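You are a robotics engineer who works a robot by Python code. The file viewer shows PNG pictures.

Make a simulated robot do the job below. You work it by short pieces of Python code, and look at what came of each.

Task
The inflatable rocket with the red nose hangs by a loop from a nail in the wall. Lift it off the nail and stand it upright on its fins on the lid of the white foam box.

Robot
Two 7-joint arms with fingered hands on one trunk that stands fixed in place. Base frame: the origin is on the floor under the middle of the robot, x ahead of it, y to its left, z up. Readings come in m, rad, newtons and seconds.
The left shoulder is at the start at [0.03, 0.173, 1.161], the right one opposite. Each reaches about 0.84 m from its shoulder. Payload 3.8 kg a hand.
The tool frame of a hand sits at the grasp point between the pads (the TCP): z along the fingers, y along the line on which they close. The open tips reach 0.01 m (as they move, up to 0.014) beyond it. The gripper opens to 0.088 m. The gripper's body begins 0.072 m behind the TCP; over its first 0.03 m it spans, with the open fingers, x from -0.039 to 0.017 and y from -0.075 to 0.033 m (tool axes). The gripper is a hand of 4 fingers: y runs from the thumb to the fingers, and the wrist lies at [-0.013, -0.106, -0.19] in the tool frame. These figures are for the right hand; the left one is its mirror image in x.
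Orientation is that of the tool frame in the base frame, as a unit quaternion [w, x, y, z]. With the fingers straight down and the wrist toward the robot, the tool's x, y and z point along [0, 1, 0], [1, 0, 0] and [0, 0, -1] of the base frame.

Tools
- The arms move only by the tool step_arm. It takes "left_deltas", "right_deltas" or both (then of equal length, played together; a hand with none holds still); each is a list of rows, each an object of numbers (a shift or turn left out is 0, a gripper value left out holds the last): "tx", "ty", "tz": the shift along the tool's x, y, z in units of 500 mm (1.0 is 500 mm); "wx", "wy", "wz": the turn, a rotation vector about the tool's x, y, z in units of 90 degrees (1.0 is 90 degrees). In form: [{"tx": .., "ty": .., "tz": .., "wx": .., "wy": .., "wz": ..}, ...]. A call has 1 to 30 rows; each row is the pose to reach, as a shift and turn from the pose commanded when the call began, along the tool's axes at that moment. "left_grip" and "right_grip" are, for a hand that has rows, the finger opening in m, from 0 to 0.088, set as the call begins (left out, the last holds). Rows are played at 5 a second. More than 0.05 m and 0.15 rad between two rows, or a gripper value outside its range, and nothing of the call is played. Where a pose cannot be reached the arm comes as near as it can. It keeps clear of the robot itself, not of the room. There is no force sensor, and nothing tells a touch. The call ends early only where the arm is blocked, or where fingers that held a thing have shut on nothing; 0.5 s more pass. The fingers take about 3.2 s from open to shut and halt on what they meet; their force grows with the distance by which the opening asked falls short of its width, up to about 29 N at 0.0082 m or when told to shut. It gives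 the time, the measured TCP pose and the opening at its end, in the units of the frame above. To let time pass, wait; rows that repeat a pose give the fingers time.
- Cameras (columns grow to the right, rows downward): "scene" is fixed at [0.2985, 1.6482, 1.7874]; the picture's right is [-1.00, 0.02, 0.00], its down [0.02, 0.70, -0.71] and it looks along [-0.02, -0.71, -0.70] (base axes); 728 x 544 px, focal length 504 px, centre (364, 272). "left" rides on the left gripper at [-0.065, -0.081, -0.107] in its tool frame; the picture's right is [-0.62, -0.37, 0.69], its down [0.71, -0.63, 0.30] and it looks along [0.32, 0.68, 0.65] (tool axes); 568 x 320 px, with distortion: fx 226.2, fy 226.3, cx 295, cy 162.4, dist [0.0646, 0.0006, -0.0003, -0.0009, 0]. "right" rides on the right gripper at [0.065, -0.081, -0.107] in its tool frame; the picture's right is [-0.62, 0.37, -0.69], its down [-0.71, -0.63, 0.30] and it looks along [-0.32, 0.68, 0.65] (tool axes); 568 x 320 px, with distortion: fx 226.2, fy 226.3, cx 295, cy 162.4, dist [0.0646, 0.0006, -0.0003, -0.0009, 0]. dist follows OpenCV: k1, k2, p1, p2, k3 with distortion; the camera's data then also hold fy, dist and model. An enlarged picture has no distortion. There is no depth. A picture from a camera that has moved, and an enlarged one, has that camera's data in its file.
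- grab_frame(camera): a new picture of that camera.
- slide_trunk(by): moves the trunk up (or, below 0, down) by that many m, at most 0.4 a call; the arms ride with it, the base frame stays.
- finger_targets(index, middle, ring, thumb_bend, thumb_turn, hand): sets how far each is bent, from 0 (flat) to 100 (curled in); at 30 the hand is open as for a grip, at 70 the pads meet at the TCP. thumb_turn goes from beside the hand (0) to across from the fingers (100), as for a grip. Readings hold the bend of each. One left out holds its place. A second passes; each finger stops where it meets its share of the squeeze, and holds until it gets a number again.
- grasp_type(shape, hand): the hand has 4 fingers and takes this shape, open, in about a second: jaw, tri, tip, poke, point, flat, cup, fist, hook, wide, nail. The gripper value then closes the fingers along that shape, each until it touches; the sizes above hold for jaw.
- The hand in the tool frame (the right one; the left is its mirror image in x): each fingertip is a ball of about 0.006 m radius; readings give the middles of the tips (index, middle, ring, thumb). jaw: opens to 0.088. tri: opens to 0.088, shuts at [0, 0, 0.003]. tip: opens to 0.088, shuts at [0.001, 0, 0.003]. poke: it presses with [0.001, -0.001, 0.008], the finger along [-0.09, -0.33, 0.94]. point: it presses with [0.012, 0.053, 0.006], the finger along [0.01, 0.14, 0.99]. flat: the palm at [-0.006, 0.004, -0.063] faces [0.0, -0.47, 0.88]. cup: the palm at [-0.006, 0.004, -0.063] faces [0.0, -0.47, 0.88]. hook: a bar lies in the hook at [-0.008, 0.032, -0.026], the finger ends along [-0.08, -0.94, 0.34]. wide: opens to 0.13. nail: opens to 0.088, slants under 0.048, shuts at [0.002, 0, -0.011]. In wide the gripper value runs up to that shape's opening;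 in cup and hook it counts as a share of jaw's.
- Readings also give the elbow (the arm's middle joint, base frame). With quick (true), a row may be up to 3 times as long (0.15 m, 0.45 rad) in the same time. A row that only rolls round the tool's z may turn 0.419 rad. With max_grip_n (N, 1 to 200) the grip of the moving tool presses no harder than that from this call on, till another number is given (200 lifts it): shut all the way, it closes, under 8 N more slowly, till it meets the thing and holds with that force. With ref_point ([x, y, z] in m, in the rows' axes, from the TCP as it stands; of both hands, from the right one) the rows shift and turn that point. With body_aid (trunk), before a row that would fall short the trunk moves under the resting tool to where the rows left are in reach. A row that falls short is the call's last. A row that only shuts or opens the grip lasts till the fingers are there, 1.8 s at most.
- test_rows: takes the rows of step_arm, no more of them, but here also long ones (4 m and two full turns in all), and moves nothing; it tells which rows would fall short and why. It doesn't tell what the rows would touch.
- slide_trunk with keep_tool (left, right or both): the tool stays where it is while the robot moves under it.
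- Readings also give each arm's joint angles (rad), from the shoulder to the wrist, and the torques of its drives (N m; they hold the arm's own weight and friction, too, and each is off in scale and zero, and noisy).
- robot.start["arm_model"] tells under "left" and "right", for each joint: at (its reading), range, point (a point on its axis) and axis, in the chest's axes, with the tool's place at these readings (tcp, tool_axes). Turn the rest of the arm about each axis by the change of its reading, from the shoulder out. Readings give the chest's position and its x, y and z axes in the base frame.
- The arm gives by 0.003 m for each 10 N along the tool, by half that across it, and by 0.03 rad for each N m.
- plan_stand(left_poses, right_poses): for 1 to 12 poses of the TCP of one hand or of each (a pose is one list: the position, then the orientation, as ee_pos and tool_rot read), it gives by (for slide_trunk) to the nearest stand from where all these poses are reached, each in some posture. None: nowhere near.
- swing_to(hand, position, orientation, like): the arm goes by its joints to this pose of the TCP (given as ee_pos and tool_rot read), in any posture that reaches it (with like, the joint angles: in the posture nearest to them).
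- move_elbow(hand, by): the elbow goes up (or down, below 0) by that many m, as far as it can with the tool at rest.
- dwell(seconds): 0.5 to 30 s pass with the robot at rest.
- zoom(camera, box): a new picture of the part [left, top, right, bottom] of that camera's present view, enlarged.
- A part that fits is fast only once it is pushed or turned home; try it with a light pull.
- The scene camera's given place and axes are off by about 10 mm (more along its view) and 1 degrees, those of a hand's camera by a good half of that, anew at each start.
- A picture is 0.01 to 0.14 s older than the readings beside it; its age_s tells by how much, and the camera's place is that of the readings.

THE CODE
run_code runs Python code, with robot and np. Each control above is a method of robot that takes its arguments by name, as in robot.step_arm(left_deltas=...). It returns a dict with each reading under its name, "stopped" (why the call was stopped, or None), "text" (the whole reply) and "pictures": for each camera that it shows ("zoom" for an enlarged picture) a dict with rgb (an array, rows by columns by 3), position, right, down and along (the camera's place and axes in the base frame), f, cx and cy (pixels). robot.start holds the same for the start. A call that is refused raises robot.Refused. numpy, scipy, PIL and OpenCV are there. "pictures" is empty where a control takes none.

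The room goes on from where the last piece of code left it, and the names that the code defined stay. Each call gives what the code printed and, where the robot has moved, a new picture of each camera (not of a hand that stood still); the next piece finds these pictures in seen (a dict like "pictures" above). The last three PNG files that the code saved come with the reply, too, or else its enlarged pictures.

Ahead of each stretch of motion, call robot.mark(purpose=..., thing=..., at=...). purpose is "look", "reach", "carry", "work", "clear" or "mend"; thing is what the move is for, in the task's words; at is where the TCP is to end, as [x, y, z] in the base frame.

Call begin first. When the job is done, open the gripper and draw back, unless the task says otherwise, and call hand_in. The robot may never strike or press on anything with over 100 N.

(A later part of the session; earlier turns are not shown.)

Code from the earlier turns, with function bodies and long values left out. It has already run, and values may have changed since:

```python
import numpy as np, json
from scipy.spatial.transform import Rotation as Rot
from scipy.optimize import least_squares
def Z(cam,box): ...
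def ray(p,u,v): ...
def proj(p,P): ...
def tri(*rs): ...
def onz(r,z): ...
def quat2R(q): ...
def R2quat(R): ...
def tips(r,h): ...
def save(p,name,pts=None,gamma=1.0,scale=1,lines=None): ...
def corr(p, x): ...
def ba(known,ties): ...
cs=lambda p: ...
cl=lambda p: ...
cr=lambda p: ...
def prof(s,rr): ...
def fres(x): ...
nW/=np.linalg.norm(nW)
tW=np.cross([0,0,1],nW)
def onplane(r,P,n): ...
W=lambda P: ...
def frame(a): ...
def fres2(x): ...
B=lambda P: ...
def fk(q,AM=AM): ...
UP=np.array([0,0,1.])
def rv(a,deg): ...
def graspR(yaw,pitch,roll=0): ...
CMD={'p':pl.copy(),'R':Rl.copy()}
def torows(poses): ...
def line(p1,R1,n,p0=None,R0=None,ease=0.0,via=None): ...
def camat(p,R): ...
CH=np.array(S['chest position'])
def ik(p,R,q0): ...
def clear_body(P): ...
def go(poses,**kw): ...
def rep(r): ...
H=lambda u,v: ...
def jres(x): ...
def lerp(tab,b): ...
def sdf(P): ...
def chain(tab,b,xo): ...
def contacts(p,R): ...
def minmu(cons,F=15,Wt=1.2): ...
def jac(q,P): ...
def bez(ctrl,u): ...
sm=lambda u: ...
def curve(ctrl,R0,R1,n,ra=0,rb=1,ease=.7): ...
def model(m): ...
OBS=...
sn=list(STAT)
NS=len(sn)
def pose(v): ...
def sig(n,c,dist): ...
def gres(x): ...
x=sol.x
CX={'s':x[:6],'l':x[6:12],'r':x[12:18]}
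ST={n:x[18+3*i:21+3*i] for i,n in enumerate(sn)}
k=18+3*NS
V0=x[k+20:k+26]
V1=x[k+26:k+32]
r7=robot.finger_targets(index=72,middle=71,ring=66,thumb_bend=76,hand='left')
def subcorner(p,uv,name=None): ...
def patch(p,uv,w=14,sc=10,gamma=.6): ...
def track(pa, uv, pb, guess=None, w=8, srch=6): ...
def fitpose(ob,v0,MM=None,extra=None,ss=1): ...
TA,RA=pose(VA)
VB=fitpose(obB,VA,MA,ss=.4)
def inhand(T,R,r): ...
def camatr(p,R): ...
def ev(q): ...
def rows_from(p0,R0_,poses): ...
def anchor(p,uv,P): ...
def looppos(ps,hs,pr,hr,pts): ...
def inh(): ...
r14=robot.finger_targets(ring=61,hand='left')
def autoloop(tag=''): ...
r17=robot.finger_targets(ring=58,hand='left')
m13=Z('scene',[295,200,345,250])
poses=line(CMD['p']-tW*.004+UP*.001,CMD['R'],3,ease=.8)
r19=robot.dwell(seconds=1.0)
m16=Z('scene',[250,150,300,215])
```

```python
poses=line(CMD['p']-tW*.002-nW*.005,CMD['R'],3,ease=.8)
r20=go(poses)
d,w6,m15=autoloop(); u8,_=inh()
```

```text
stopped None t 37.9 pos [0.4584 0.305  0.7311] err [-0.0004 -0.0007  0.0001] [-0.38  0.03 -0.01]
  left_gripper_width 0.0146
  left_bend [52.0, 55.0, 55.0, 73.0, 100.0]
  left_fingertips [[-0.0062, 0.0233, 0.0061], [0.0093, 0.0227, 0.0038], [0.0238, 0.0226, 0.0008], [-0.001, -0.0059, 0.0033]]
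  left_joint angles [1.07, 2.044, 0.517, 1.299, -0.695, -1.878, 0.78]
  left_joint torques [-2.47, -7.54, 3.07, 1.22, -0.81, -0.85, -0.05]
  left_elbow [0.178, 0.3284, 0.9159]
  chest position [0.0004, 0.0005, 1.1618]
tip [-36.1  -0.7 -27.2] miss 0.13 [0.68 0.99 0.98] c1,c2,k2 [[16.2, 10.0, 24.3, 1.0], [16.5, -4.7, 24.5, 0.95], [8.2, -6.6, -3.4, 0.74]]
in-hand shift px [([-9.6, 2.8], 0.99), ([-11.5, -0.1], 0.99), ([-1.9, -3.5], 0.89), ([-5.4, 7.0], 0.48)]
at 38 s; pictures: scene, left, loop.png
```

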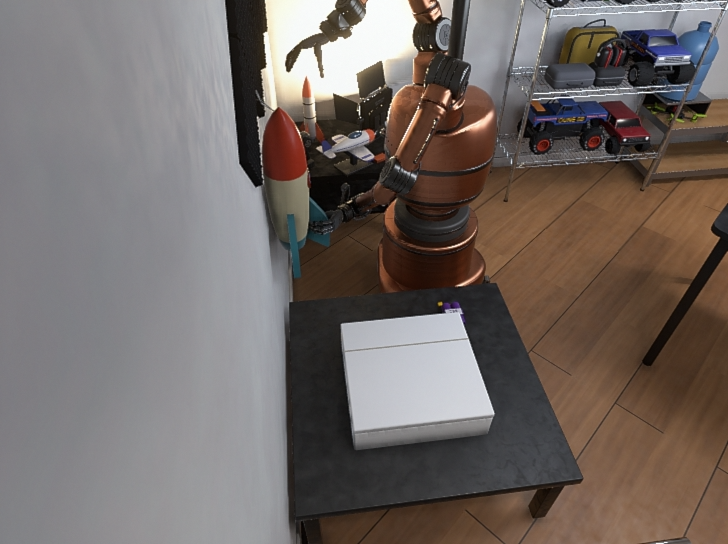

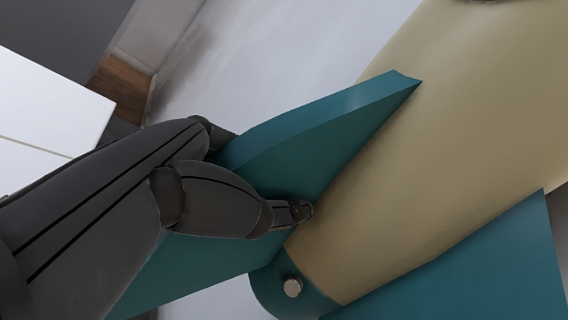

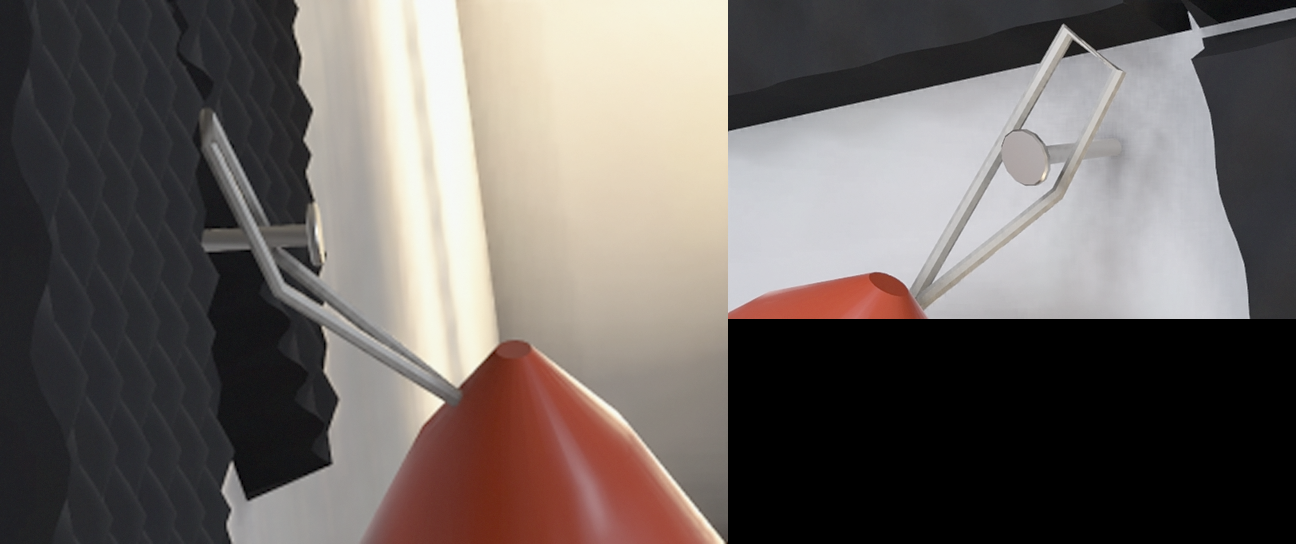

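```python
X0=np.concatenate([CX['s'],CX['l'],CX['r']]+[ST[n] for n in sn]+[x[k:k+20],V0,V1,VB])
sol=least_squares(gres,X0,x_scale=.01); x=sol.x; print(sol.cost,len(sol.fun)); print(x[:18].reshape(3,6))
CX={'s':x[:6],'l':x[6:12],'r':x[12:18]}; ST={n:x[18+3*i:21+3*i] for i,n in enumerate(sn)}; print(ST)
k=18+3*NS; M=model(x[k:k+20]); V0=x[k+20:k+26]; V1=x[k+26:k+32]; V2=x[k+32:k+38]; HEAD=ST['head']
print(x[k:k+20]); print(V2[:3],np.degrees(V2[3:]))
T2,R2=pose(V2)
def showhand(T,R,r):
    t,Rr=inhand(T,R,r); Rn=np.array([[0,0,-1],[0,1,0],[1,0,0.]])
    print('rot in hand (tool xyz)',np.degrees(Rot.from_matrix(Rr@Rn.T).as_rotvec()).round(2))
    for n_,s_ in [(-.119,.40),(-.126,.425),(-.127,.445),(-.1265,.46)]:
        print(s_,(t+Rr@np.array([n_,.0107,-s_])).round(4),(t+Rr@np.array([n_,-.0107,-s_])).round(4))
    print('tips in body',((np.array(r['left_fingertips'])-t)@Rr).round(4))
showhand(TA,RA,r7); showhand(T2,R2,r14)
u13=Z('left',[60,40,568,320]); m17=Z('scene',[265,190,365,295]); w8=Z('right',[0,170,200,320])
ob=[]
for n,c,p,uv in OBS[2]:
    if n=='tip': continue
    pb={'l':u13,'s':m17,'r':w8}[c]; q,s=track(p,uv,pb,w=9 if n not in('valve','port') else 14,srch=22); print(n,c,q.round(1),round(s,2))
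    if s>.85: ob.append((n,c,pb,q))
ob+=[('tip','s',m15,(514,349)),('tip','r',w6,(888-728,283))]
V3=fitpose(ob,V2); T3,R3=pose(V3); showhand(T3,R3,r20); ob3=ob
m13=Z('scene',[295,200,345,250]); save(m13,'m13.png',None,0.55,2)
```

```text
46.77353936191306 335
[[ 0.0078 -0.0053 -0.0027 -0.0042  0.0018 -0.0022]
 [ 0.0019  0.0177  0.0038  0.0002  0.0013  0.0018]
 [ 0.0079 -0.0031 -0.0041 -0.0013 -0.0012 -0.0022]]
{'boxc': array([0.3658, 0.5289, 0.453 ]), 'tape': array([0.3532, 0.6471, 0.4535]), 'tablec': array([0.5765, 0.3113, 0.3293]), 'head': array([0.5548, 0.3352, 1.1715]), 'boxf': array([0.3243, 0.929 , 0.4528])}
[ 0.0109  0.0667  0.3126  0.0701  0.3163  0.1237  0.5208  0.1484 -0.0456
 -0.0344 -0.459   0.0721  0.2387  0.0445  0.008   0.0199  0.0548  0.0072
  0.0503  0.0107]
[0.5189 0.333  1.1439] [-0.3543 -2.2565  1.294 ]
rot in hand (tool xyz) [ 2.78 -0.53 -0.69]
0.4 [-0.0124  0.0208 -0.0494] [-0.0127 -0.0006 -0.0505]
0.425 [ 0.0126  0.0208 -0.0562] [ 0.0124 -0.0006 -0.0572]
0.445 [ 0.0326  0.0206 -0.057 ] [ 0.0324 -0.0008 -0.0581]
0.46 [ 0.0476  0.0204 -0.0564] [ 0.0474 -0.001  -0.0574]
tips in body [[-0.0653  0.0119 -0.4059]
 [-0.0632  0.0121 -0.4227]
 [-0.0677  0.0117 -0.4371]
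 [-0.0652 -0.0173 -0.4146]]
rot in hand (tool xyz) [ 1.97  2.93 -3.73]
0.4 [-0.0123  0.0201 -0.0474] [-0.0137 -0.0012 -0.0481]
0.425 [ 0.0123  0.0188 -0.0557] [ 0.0109 -0.0026 -0.0564]
0.445 [ 0.0322  0.0175 -0.0578] [ 0.0308 -0.0038 -0.0585]
0.46 [ 0.0471  0.0166 -0.0581] [ 0.0457 -0.0048 -0.0588]
tips in body [[-0.0662  0.0124 -0.4018]
 [-0.0639  0.013  -0.4191]
 [-0.0685  0.0128 -0.4334]
 [-0.0658 -0.0166 -0.4123]]
left [60, 40, 568, 320] 264.4 265.0 140.1 (319, 568, 3)
scene [265, 190, 365, 295] 2609.8 617.9 424.8 (544, 728, 3)
right [0, 170, 200, 320] 499.6 622.0 -15.7 (319, 568, 3)
ftL l [377.6  33.9] 0.99
ftR l [410.5  47.6] 0.99
valve l [261.2 283.6] 0.92
rtF l [536.6 166.2] 0.92
ltB s [218.  125.6] 0.99
ltF s [254.6 122. ] 0.99
lfB s [249.2 484.9] 0.79
lfF s [286.5 453.5] 0.79
ffL s [436.8 292.6] 0.91
ftL r [154.4 196. ] 0.99
ftR r [184.6 211.9] 1.0
port r [178.2 172.8] 0.94
rfF r [345.8 300.9] 1.0
lfF r [ 48.5 129. ] 0.75
valve r [236.6 257.6] 0.71
cost 22.1 T [0.5191 0.3287 1.1441] rot(n,t,up) [-0.39 -1.08  3.74] sd [0.0006 0.0008 0.0003] [0.15 0.11 0.34]
rot in hand (tool xyz) [-0.36  4.86 -3.97]
0.4 [-0.0143  0.0209 -0.0464] [-0.0158 -0.0004 -0.0462]
0.425 [ 0.0099  0.0191 -0.0555] [ 0.0084 -0.0022 -0.0553]
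0.445 [ 0.0297  0.0178 -0.0582] [ 0.0282 -0.0036 -0.058 ]
0.46 [ 0.0447  0.0167 -0.059 ] [ 0.0432 -0.0046 -0.0588]
tips in body [[-0.066   0.0132 -0.4035]
 [-0.0669  0.0137 -0.4191]
 [-0.0687  0.0146 -0.4338]
 [-0.0684 -0.0156 -0.4109]]
scene [295, 200, 345, 250] 5480.5 842.7 783.4 (544, 728, 3)
at 38 s; pictures: m13.png
```

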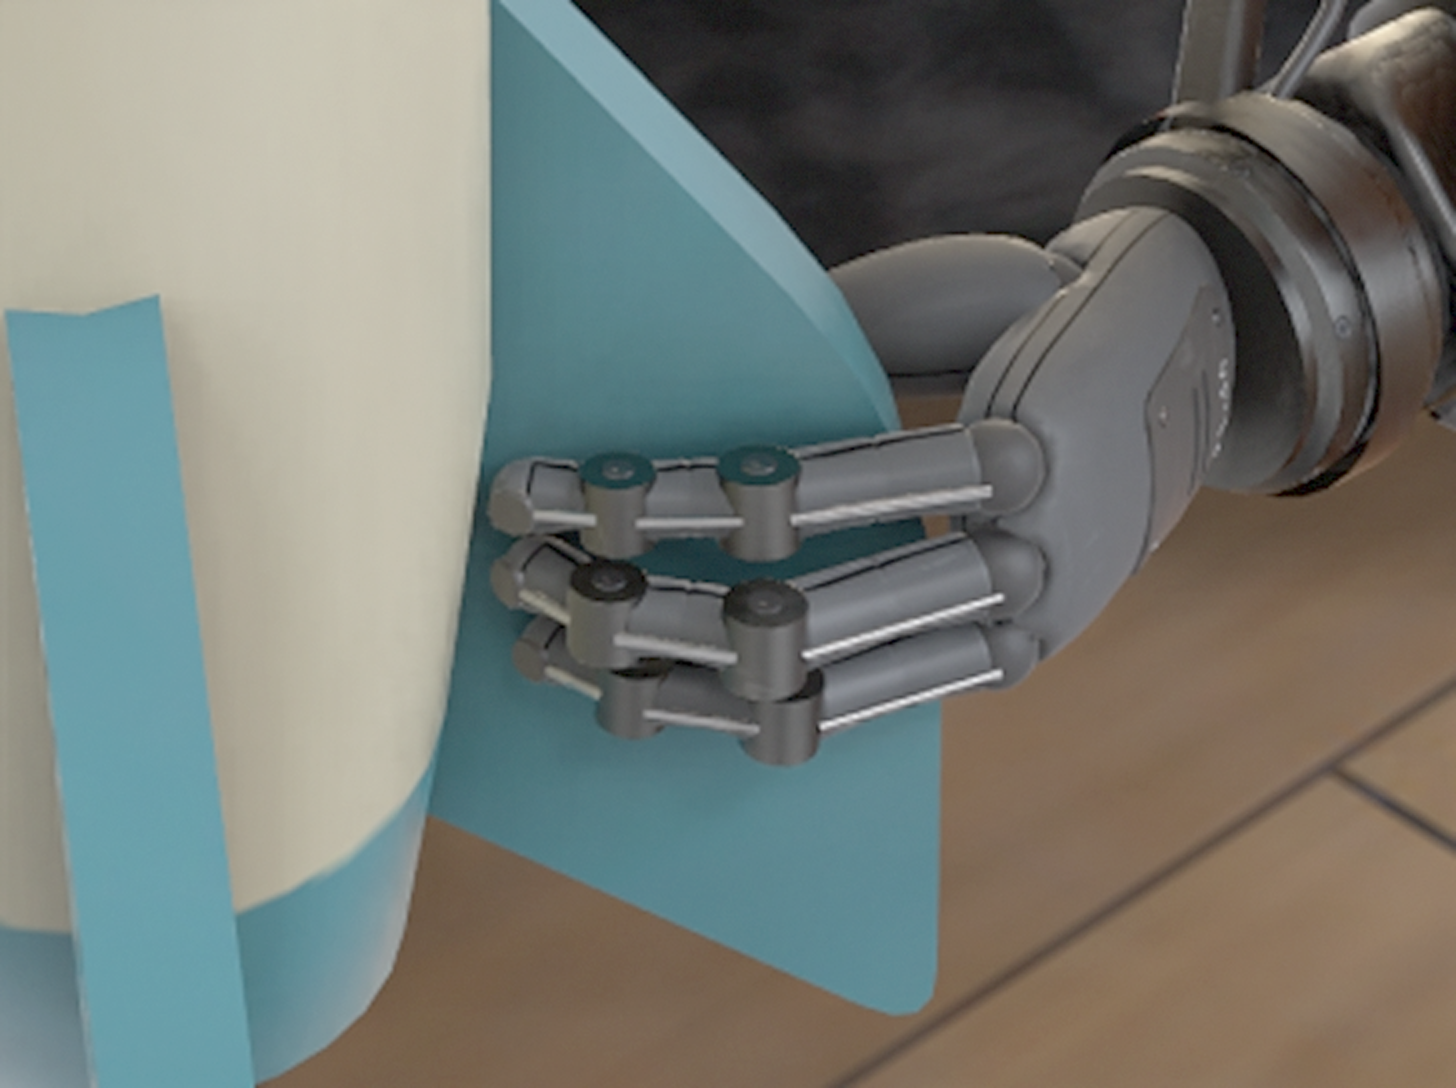

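```python
poses=line(CMD['p']-tW*.0023-nW*.003,CMD['R'],3,ease=.8)
r21=go(poses)
d,w6,m15=autoloop(); u8,_=inh()
```

```text
stopped None t 38.8 pos [0.4563 0.3024 0.7302] err [ 0.0002 -0.0007 -0.0008] [ 0.11 -0.01  0.02]
  left_gripper_width 0.0146
  left_bend [52.0, 55.0, 55.0, 73.0, 100.0]
  left_fingertips [[-0.0062, 0.0233, 0.0061], [0.0093, 0.0227, 0.0038], [0.0223, 0.0216, 0.001], [-0.001, -0.0059, 0.0033]]
  left_joint angles [1.072, 2.044, 0.51, 1.309, -0.698, -1.892, 0.773]
  left_joint torques [-2.9, -7.39, 2.95, 0.82, -0.82, -0.84, -0.07]
  left_elbow [0.1753, 0.331, 0.9193]
  chest position [0.0004, 0.0004, 1.1618]
tip [-36.4  -2.6 -27.5] miss 0.23 [0.53 0.99 0.99] c1,c2,k2 [[15.9, 8.1, 24.2, 0.99], [16.2, -6.6, 24.3, 0.92], [7.9, -9.1, -8.0, 0.56]]
in-hand shift px [([-10.1, 3.5], 0.99), ([-12.0, 0.4], 0.99), ([-2.1, -3.0], 0.9), ([-5.6, 7.5], 0.46)]
at 39 s; pictures: scene, left, loop.png
```

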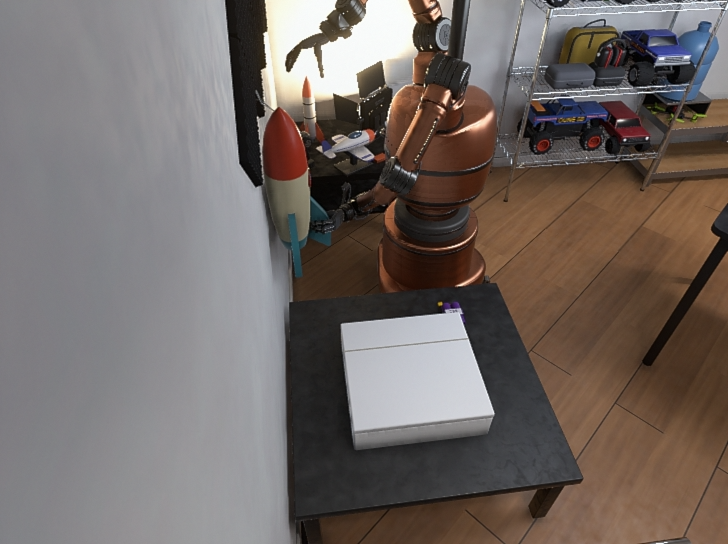

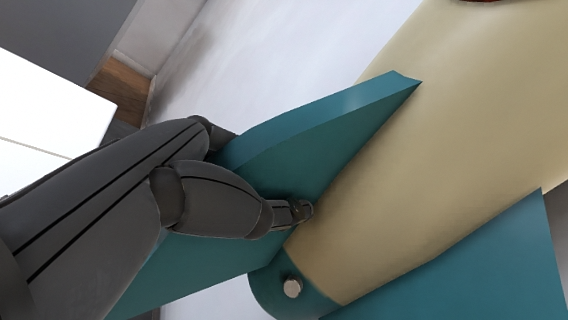

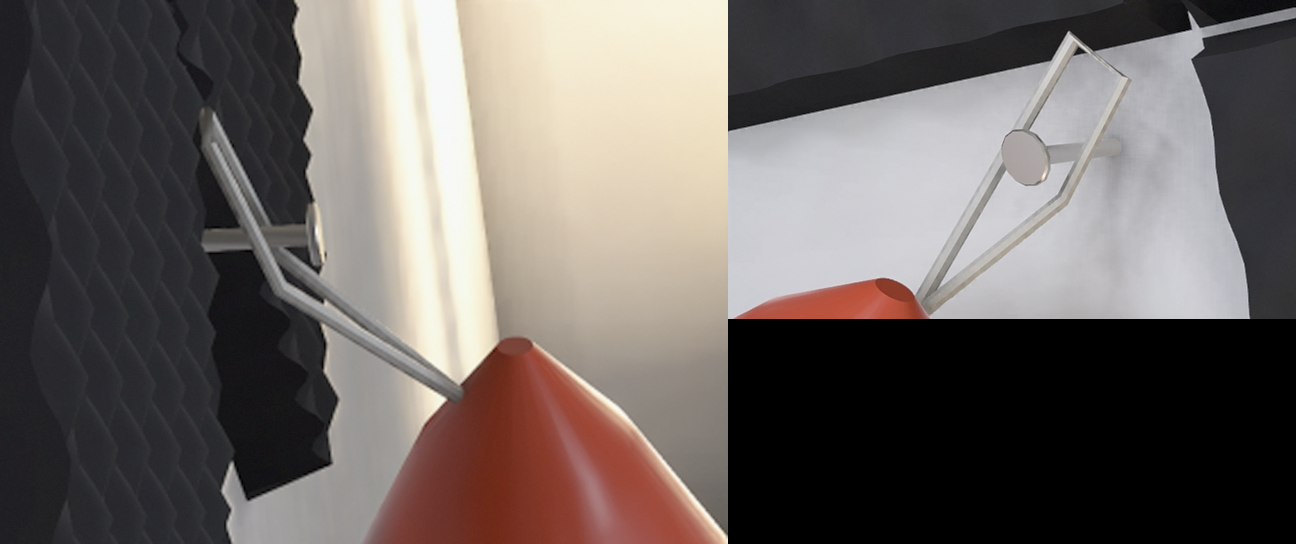

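```python
for a in (3,6,10,14):
    Rn=rv(tW,-a)@CMD['R']
    print(a,robot.test_rows(left_deltas=torows([(CMD['p'],Rn),(CMD['p']-nW*.03,Rn)]))['text'].split('\n')[0])
for dz in (0,-.08,-.16):
    for a in (0,6,12):
        qq=np.array(r21['left_joint angles']); Rn=rv(tW,-a)@CMD['R']; pe=CMD['p']-nW*.03-UP*dz
        for p,R in line(pe,Rn,6): qq=ik(p,R,qq)
        aa,b,pts=fk(qq); print(dz,a,qq.round(2),(aa+CH-pe).round(3),(pts[3]+CH+UP*dz).round(2),(pts[5]+CH+UP*dz).round(2))
```

```text
3 every row is in reach
6 every row is in reach
10 left hand would fall short: row 2 (row 2: joint 2, 6 at its end (1 is at the shoulder); short by 0.032 m and 0.0 rad; another posture of the arm reaches the last pose; with body_aid the robot looks for a place from which the rows are in reach)
14 left hand would fall short: row 1, 2 (row 1: joint 2, 6 at its end (1 is at the shoulder); short by 0.001 m and 0.087 rad; the last pose is in reach with the trunk moved by -0.05 m; with body_aid the robot looks for a place from which the rows are in reach)
0 0 [ 1.12  2.04  0.45  1.38 -0.73 -1.95  0.78] [ 0. -0. -0.] [0.16 0.34 0.92] [0.26 0.17 0.69]
0 6 [ 1.05  2.06  0.41  1.28 -0.67 -2.01  0.92] [0.001 0.002 0.001] [0.18 0.33 0.92] [0.26 0.17 0.68]
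0 12 [ 1.05  2.06  0.4   1.23 -0.7  -2.01  1.  ] [0.003 0.01  0.008] [0.18 0.32 0.92] [0.27 0.18 0.67]
-0.08 0 [ 1.22  1.9   0.54  1.74 -0.84 -2.01  0.53] [ 0.  0. -0.] [0.15 0.38 0.87] [0.26 0.17 0.69]
-0.08 6 [ 1.23  1.95  0.55  1.66 -0.93 -2.01  0.6 ] [ 0.  0. -0.] [0.14 0.37 0.85] [0.26 0.17 0.67]
-0.08 12 [ 1.23  2.    0.58  1.56 -1.01 -2.01  0.67] [ 0.  0. -0.] [0.14 0.36 0.84] [0.27 0.17 0.65]
-0.16 0 [ 1.3   1.81  0.66  2.04 -0.91 -2.01  0.29] [ 0.  0. -0.] [0.13 0.41 0.81] [0.26 0.17 0.69]
-0.16 6 [ 1.3   1.84  0.66  1.96 -1.   -2.01  0.36] [ 0.  0. -0.] [0.13 0.4  0.8 ] [0.26 0.17 0.67]
-0.16 12 [ 1.3   1.88  0.66  1.88 -1.08 -2.01  0.43] [ 0.  0. -0.] [0.13 0.4  0.79] [0.27 0.17 0.65]
at 39 s; pictures: scene
```

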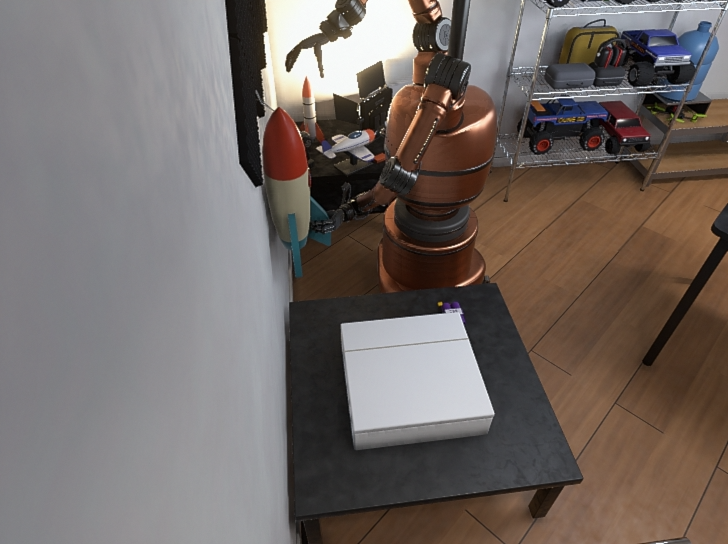

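```python
for i in range(3):
    r22=go(line(CMD['p'],rv(tW,-1.5)@CMD['R'],4,ease=.8))
    d,w6,m15=autoloop(); u8,_=inh()
    if d[0]<-38 or abs(d[1]+2.6)>2.5: break
```

```text
stopped None t 39.9 pos [0.4572 0.3032 0.7313] err [0.0011 0.0001 0.0003] [-0.26  0.16 -0.05]
  left_gripper_width 0.0146
  left_bend [52.0, 55.0, 55.0, 73.0, 100.0]
  left_fingertips [[-0.0062, 0.0233, 0.0061], [0.0093, 0.0227, 0.0038], [0.0223, 0.0216, 0.001], [-0.001, -0.0059, 0.0033]]
  left_joint angles [1.068, 2.058, 0.511, 1.281, -0.709, -1.894, 0.798]
  left_joint torques [-2.73, -7.38, 3.22, 0.87, -0.74, -0.82, 0.0]
  left_elbow [0.1752, 0.327, 0.915]
  chest position [0.0005, 0.0005, 1.1618]
tip [-25.7  -3.5 -30.1] miss 0.31 [0.69 0.97 0.89] c1,c2,k2 [[26.6, 3.9, 24.7, 0.7], [26.9, -9.0, 28.6, 0.47], [18.6, -16.5, -4.7, 0.71]]
in-hand shift px [([-6.4, 10.4], 0.99), ([-8.9, 8.0], 0.99), ([-7.1, -2.1], 0.93), ([0.0, -0.4], 0.45)]
stopped None t 40.8 pos [0.4576 0.3034 0.7317] err [0.0015 0.0003 0.0007] [ 0.01  0.47 -0.23]
  left_gripper_width 0.0146
  left_bend [52.0, 55.0, 55.0, 73.0, 100.0]
  left_fingertips [[-0.0062, 0.0233, 0.0061], [0.0093, 0.0227, 0.0038], [0.0233, 0.0232, 0.0005], [-0.001, -0.0059, 0.0033]]
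  left_joint angles [1.037, 2.059, 0.489, 1.248, -0.679, -1.913, 0.841]
  left_joint torques [-2.75, -7.52, 3.25, 0.7, -0.84, -0.97, 0.01]
  left_elbow [0.1815, 0.3218, 0.9181]
  chest position [0.0006, 0.0004, 1.1625]
tip [-33.5  -6.3 -28.2] miss 0.25 [0.51 0.98 0.87] c1,c2,k2 [[18.8, 3.8, 23.3, 0.91], [19.1, -11.2, 23.4, 0.79], [10.8, -14.6, -2.0, 0.5]]
in-hand shift px [([-5.9, 10.6], 0.99), ([-8.4, 8.4], 0.99), ([-7.2, -2.2], 0.91), ([1.1, -1.6], 0.47)]
at 41 s; pictures: scene, loop.png
```

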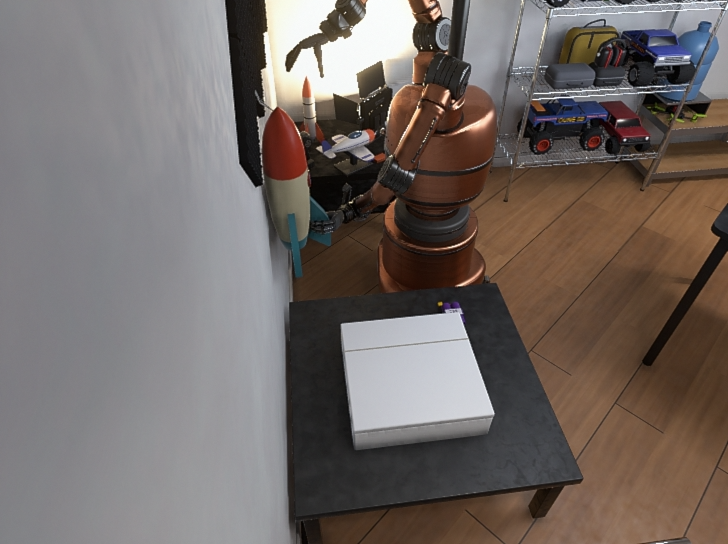

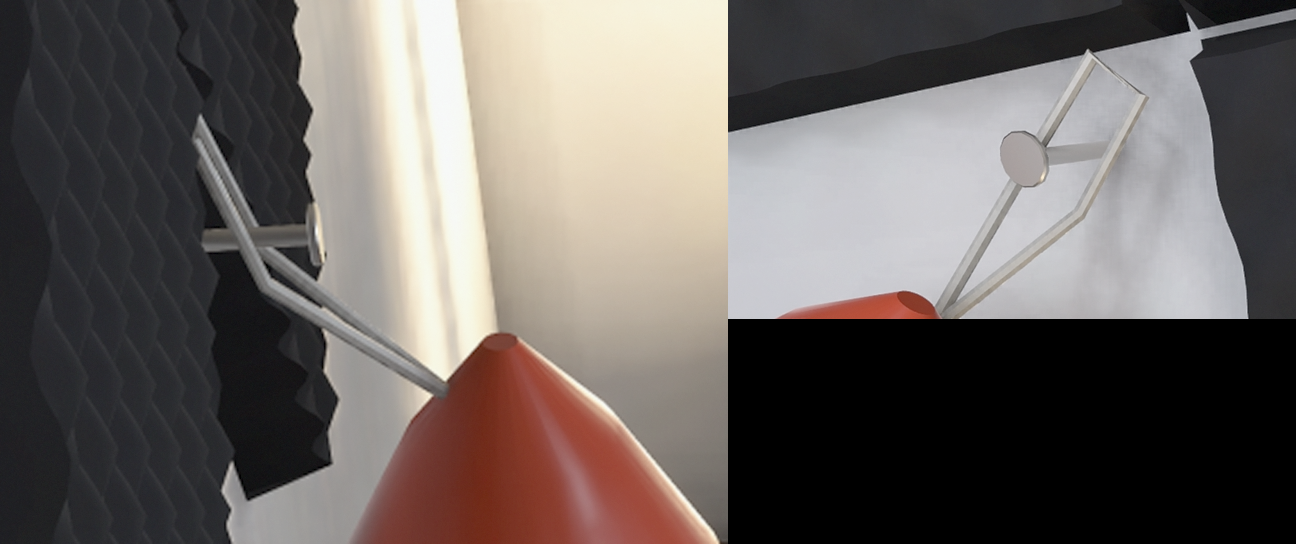

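```python
poses=line(CMD['p']+tW*.004-nW*.006+UP*.002,CMD['R'],4,ease=.9)
r23=go(poses)
d,w6,m15=autoloop(); u8,_=inh()
m13=Z('scene',[295,200,345,250]); save(m13,'m13.png',None,0.55,2)
```

```text
stopped None t 41.8 pos [0.4506 0.3068 0.7323] err [ 0.0009  0.0004 -0.0007] [-0.22  0.36 -0.17]
  left_gripper_width 0.0146
  left_bend [52.0, 55.0, 55.0, 73.0, 100.0]
  left_fingertips [[-0.0062, 0.0233, 0.0061], [0.0093, 0.0227, 0.0038], [0.0238, 0.0218, 0.0016], [-0.001, -0.0059, 0.0033]]
  left_joint angles [1.054, 2.047, 0.476, 1.276, -0.684, -1.923, 0.843]
  left_joint torques [-2.47, -8.18, 2.85, 0.96, -0.8, -0.88, 0.03]
  left_elbow [0.1796, 0.3282, 0.9174]
  chest position [0.0004, 0.0005, 1.1624]
tip [-41.    0.2 -26.5] miss 0.32 [0.94 0.99 0.83] c1,c2,k2 [[11.3, 10.8, 25.0, 0.99], [11.6, -4.0, 25.2, 0.95], [3.3, -6.2, -2.1, 0.94]]
in-hand shift px [([-6.2, 10.4], 0.99), ([-8.8, 8.0], 0.99), ([-7.0, -2.2], 0.91), ([-0.1, -0.2], 0.43)]
scene [295, 200, 345, 250] 5480.5 842.7 783.4 (544, 728, 3)
at 42 s; pictures: scene, left, loop.png, m13.png
```

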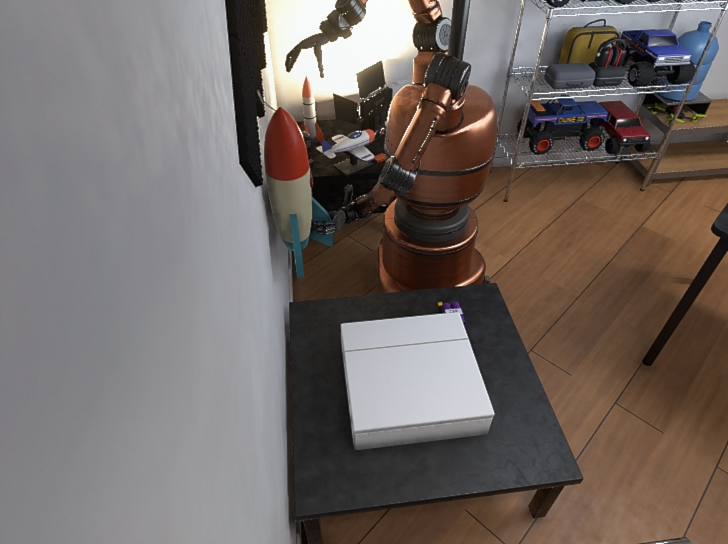

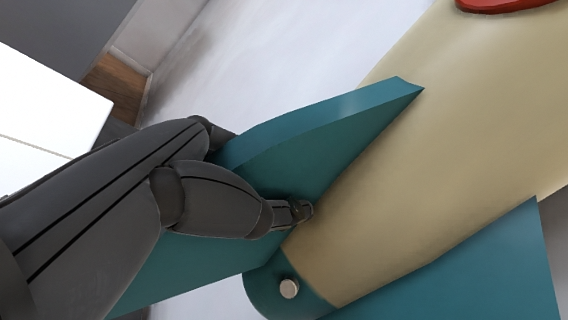

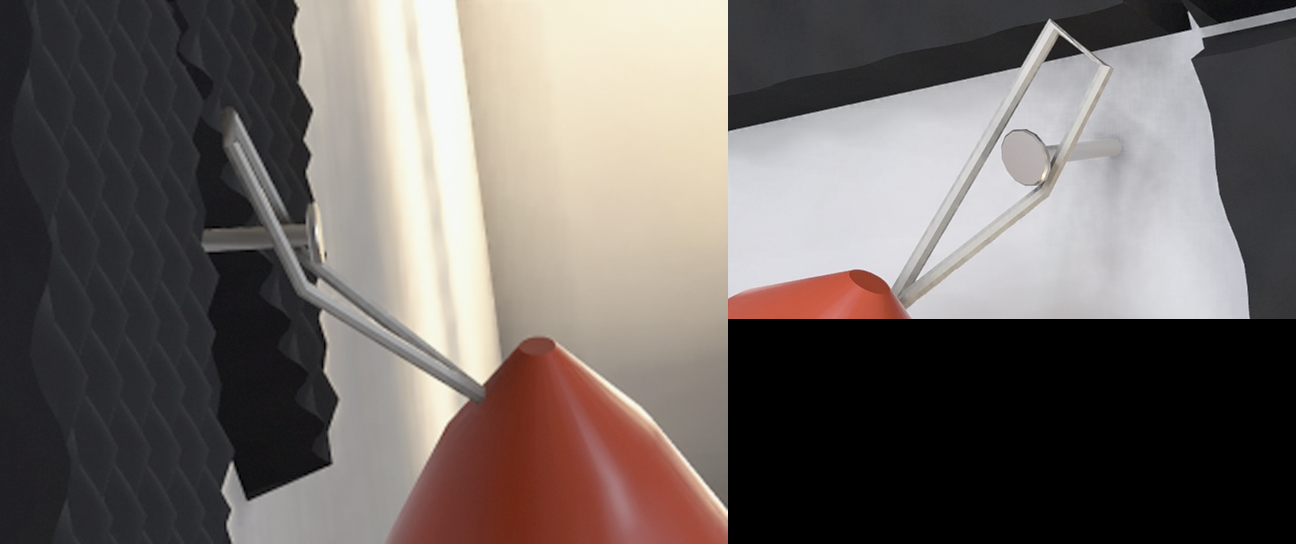

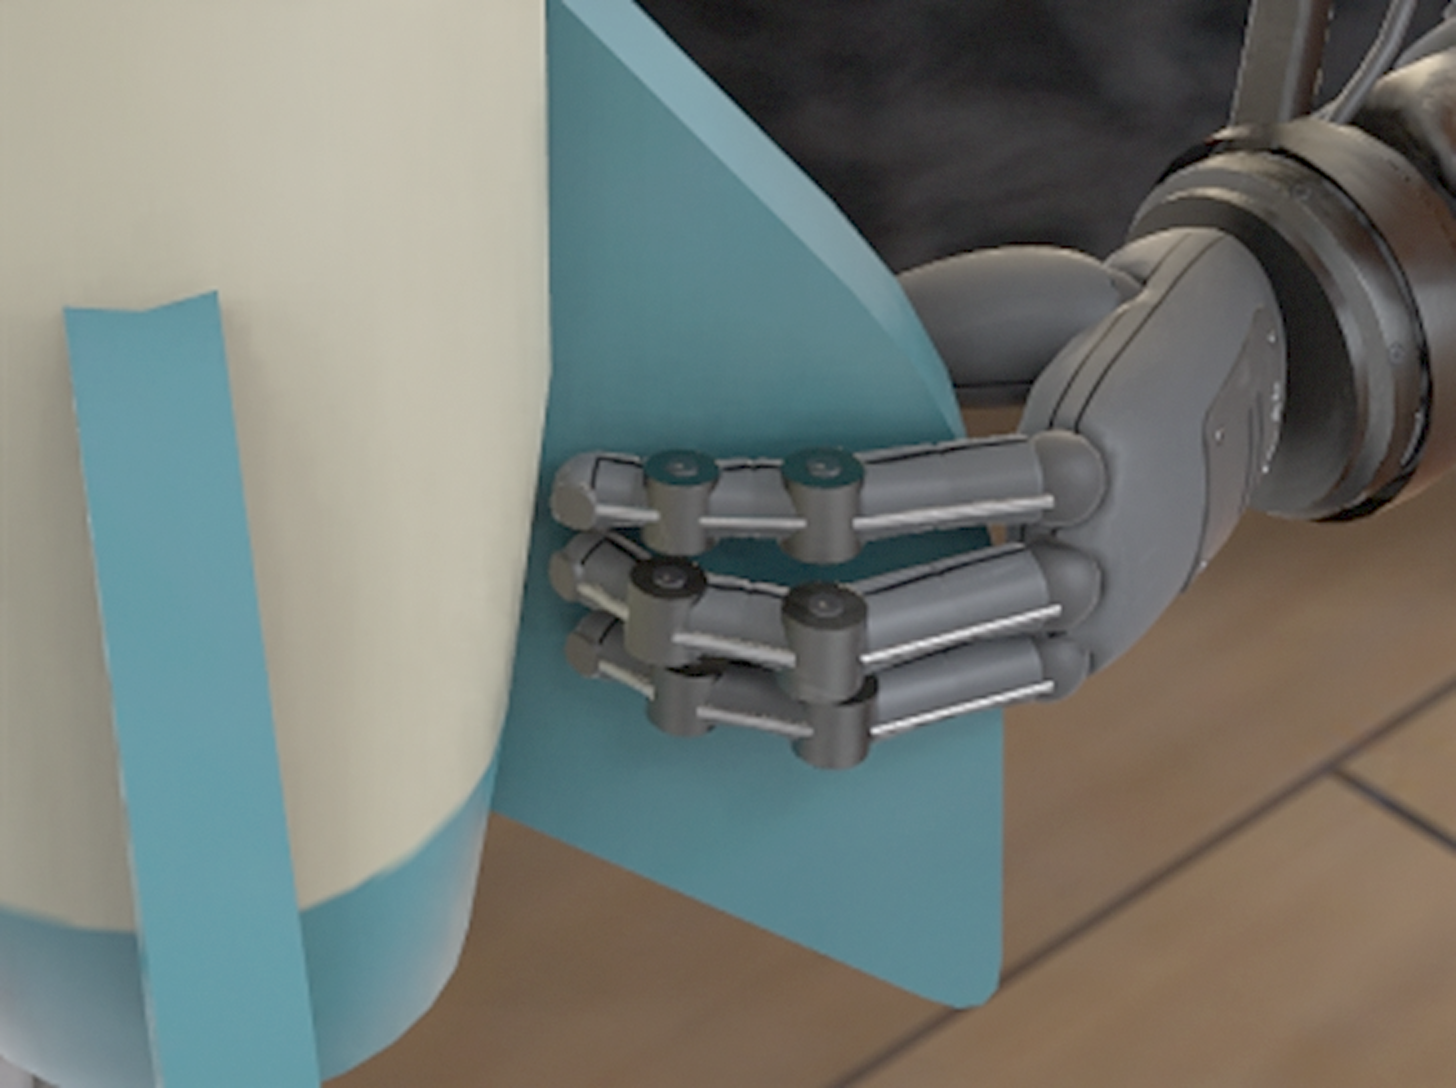

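```python
r24=go(line(CMD['p']-tW*.0024,CMD['R'],3,ease=.8))
d,w6,m15=autoloop('a')
if abs(d[1]+2.7)<0.8:
    r25=go(line(CMD['p']-nW*.012,CMD['R'],6,ease=.9))
    d,w6,m15=autoloop('b')
u8,_=inh()
```

```text
stopped None t 42.7 pos [0.4489 0.3035 0.7326] err [-0.0011 -0.0006 -0.0004] [-0.22  0.36 -0.17]
  left_gripper_width 0.0146
  left_bend [52.0, 55.0, 55.0, 73.0, 100.0]
  left_fingertips [[-0.0062, 0.0233, 0.0061], [0.0093, 0.0227, 0.0038], [0.0236, 0.0226, 0.0009], [-0.001, -0.0059, 0.0033]]
  left_joint angles [1.052, 2.051, 0.476, 1.281, -0.686, -1.932, 0.838]
  left_joint torques [-2.49, -7.65, 2.77, 0.9, -0.79, -0.94, -0.02]
  left_elbow [0.1819, 0.3275, 0.9164]
  chest position [0.0004, 0.0005, 1.1624]
tip [-42.1  -3.6 -25.7] miss 0.27 [0.63 0.99 0.85] c1,c2,k2 [[10.2, 6.9, 25.9, 1.0], [10.5, -8.0, 26.0, 0.94], [2.2, -9.6, -7.4, 0.6]]
in-hand shift px [([-6.1, 10.3], 0.99), ([-8.4, 8.0], 0.99), ([-7.0, -2.2], 0.91), ([0.6, -1.1], 0.45)]
at 43 s; pictures: scene, left, loopa.png
```

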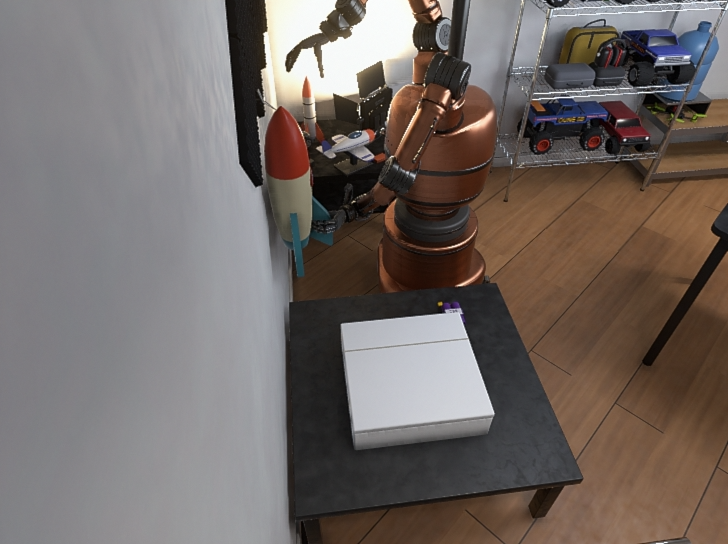

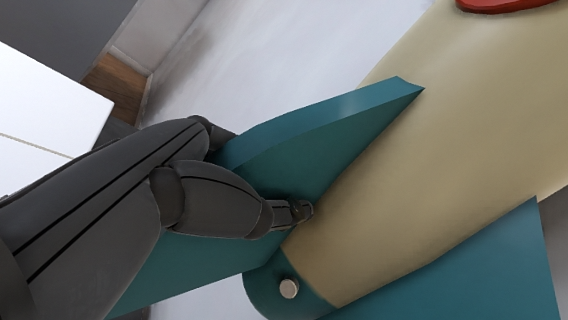

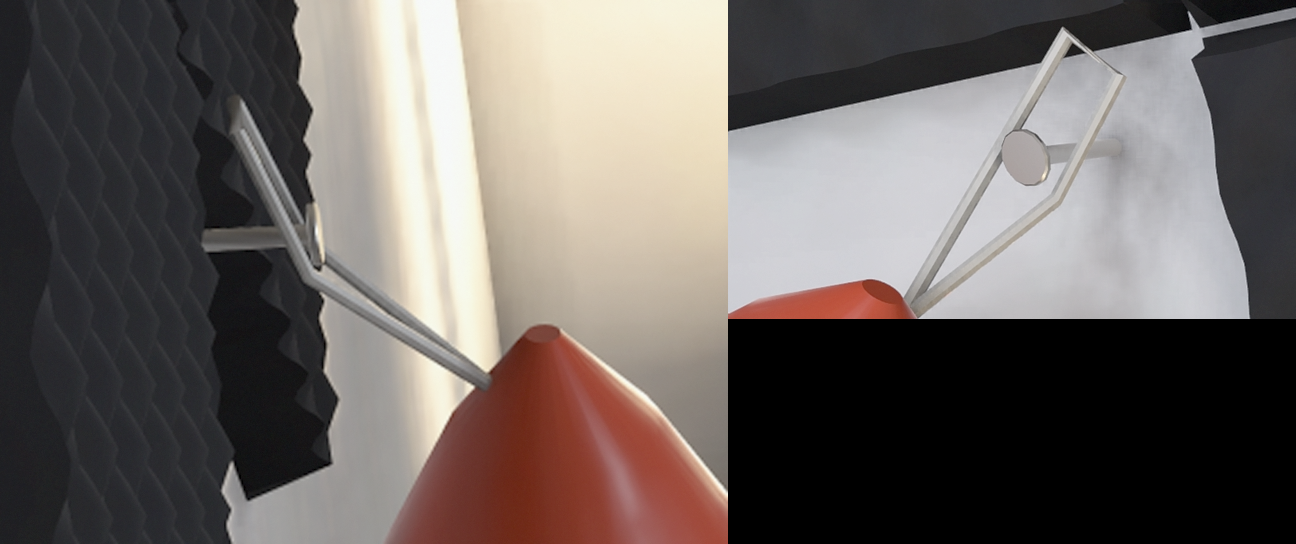

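```python
p0=CMD['p'].copy()
poses=[(p0+tW*a-nW*b,CMD['R']) for a,b in [(.0008,.0003),(.001,.0012),(.001,.003),(.001,.0055),(.001,.0085),(.001,.0115),(.001,.0135),(.001,.014)]]
r25=go(poses)
d,w6,m15=autoloop('b'); u8,_=inh()
```

```text
stopped None t 44.6 pos [0.4373 0.3027 0.7318] err [ 0.0013 -0.0008 -0.0012] [-0.15  0.2   0.07]
  left_gripper_width 0.0146
  left_bend [52.0, 55.0, 55.0, 73.0, 100.0]
  left_fingertips [[-0.0062, 0.0233, 0.0061], [0.0093, 0.0227, 0.0038], [0.0236, 0.0226, 0.0009], [-0.001, -0.0059, 0.0033]]
  left_joint angles [1.075, 2.046, 0.45, 1.312, -0.696, -1.958, 0.841]
  left_joint torques [-2.24, -7.3, 2.77, 0.78, -0.79, -0.82, 0.05]
  left_elbow [0.1727, 0.3346, 0.9141]
  chest position [0.0004, 0.0005, 1.1624]
tip [-55.   -1.7 -26.9] miss 0.22 [0.59 0.99 0.88] c1,c2,k2 [[-2.7, 9.1, 23.7, 0.72], [-2.4, -5.9, 24.5, 0.71], [-10.7, -5.9, -12.2, 0.62]]
in-hand shift px [([-6.4, 10.4], 0.99), ([-8.8, 8.1], 0.99), ([-7.2, -2.1], 0.93), ([10.5, 9.2], 0.52)]
at 45 s; pictures: scene, left, loopb.png
```

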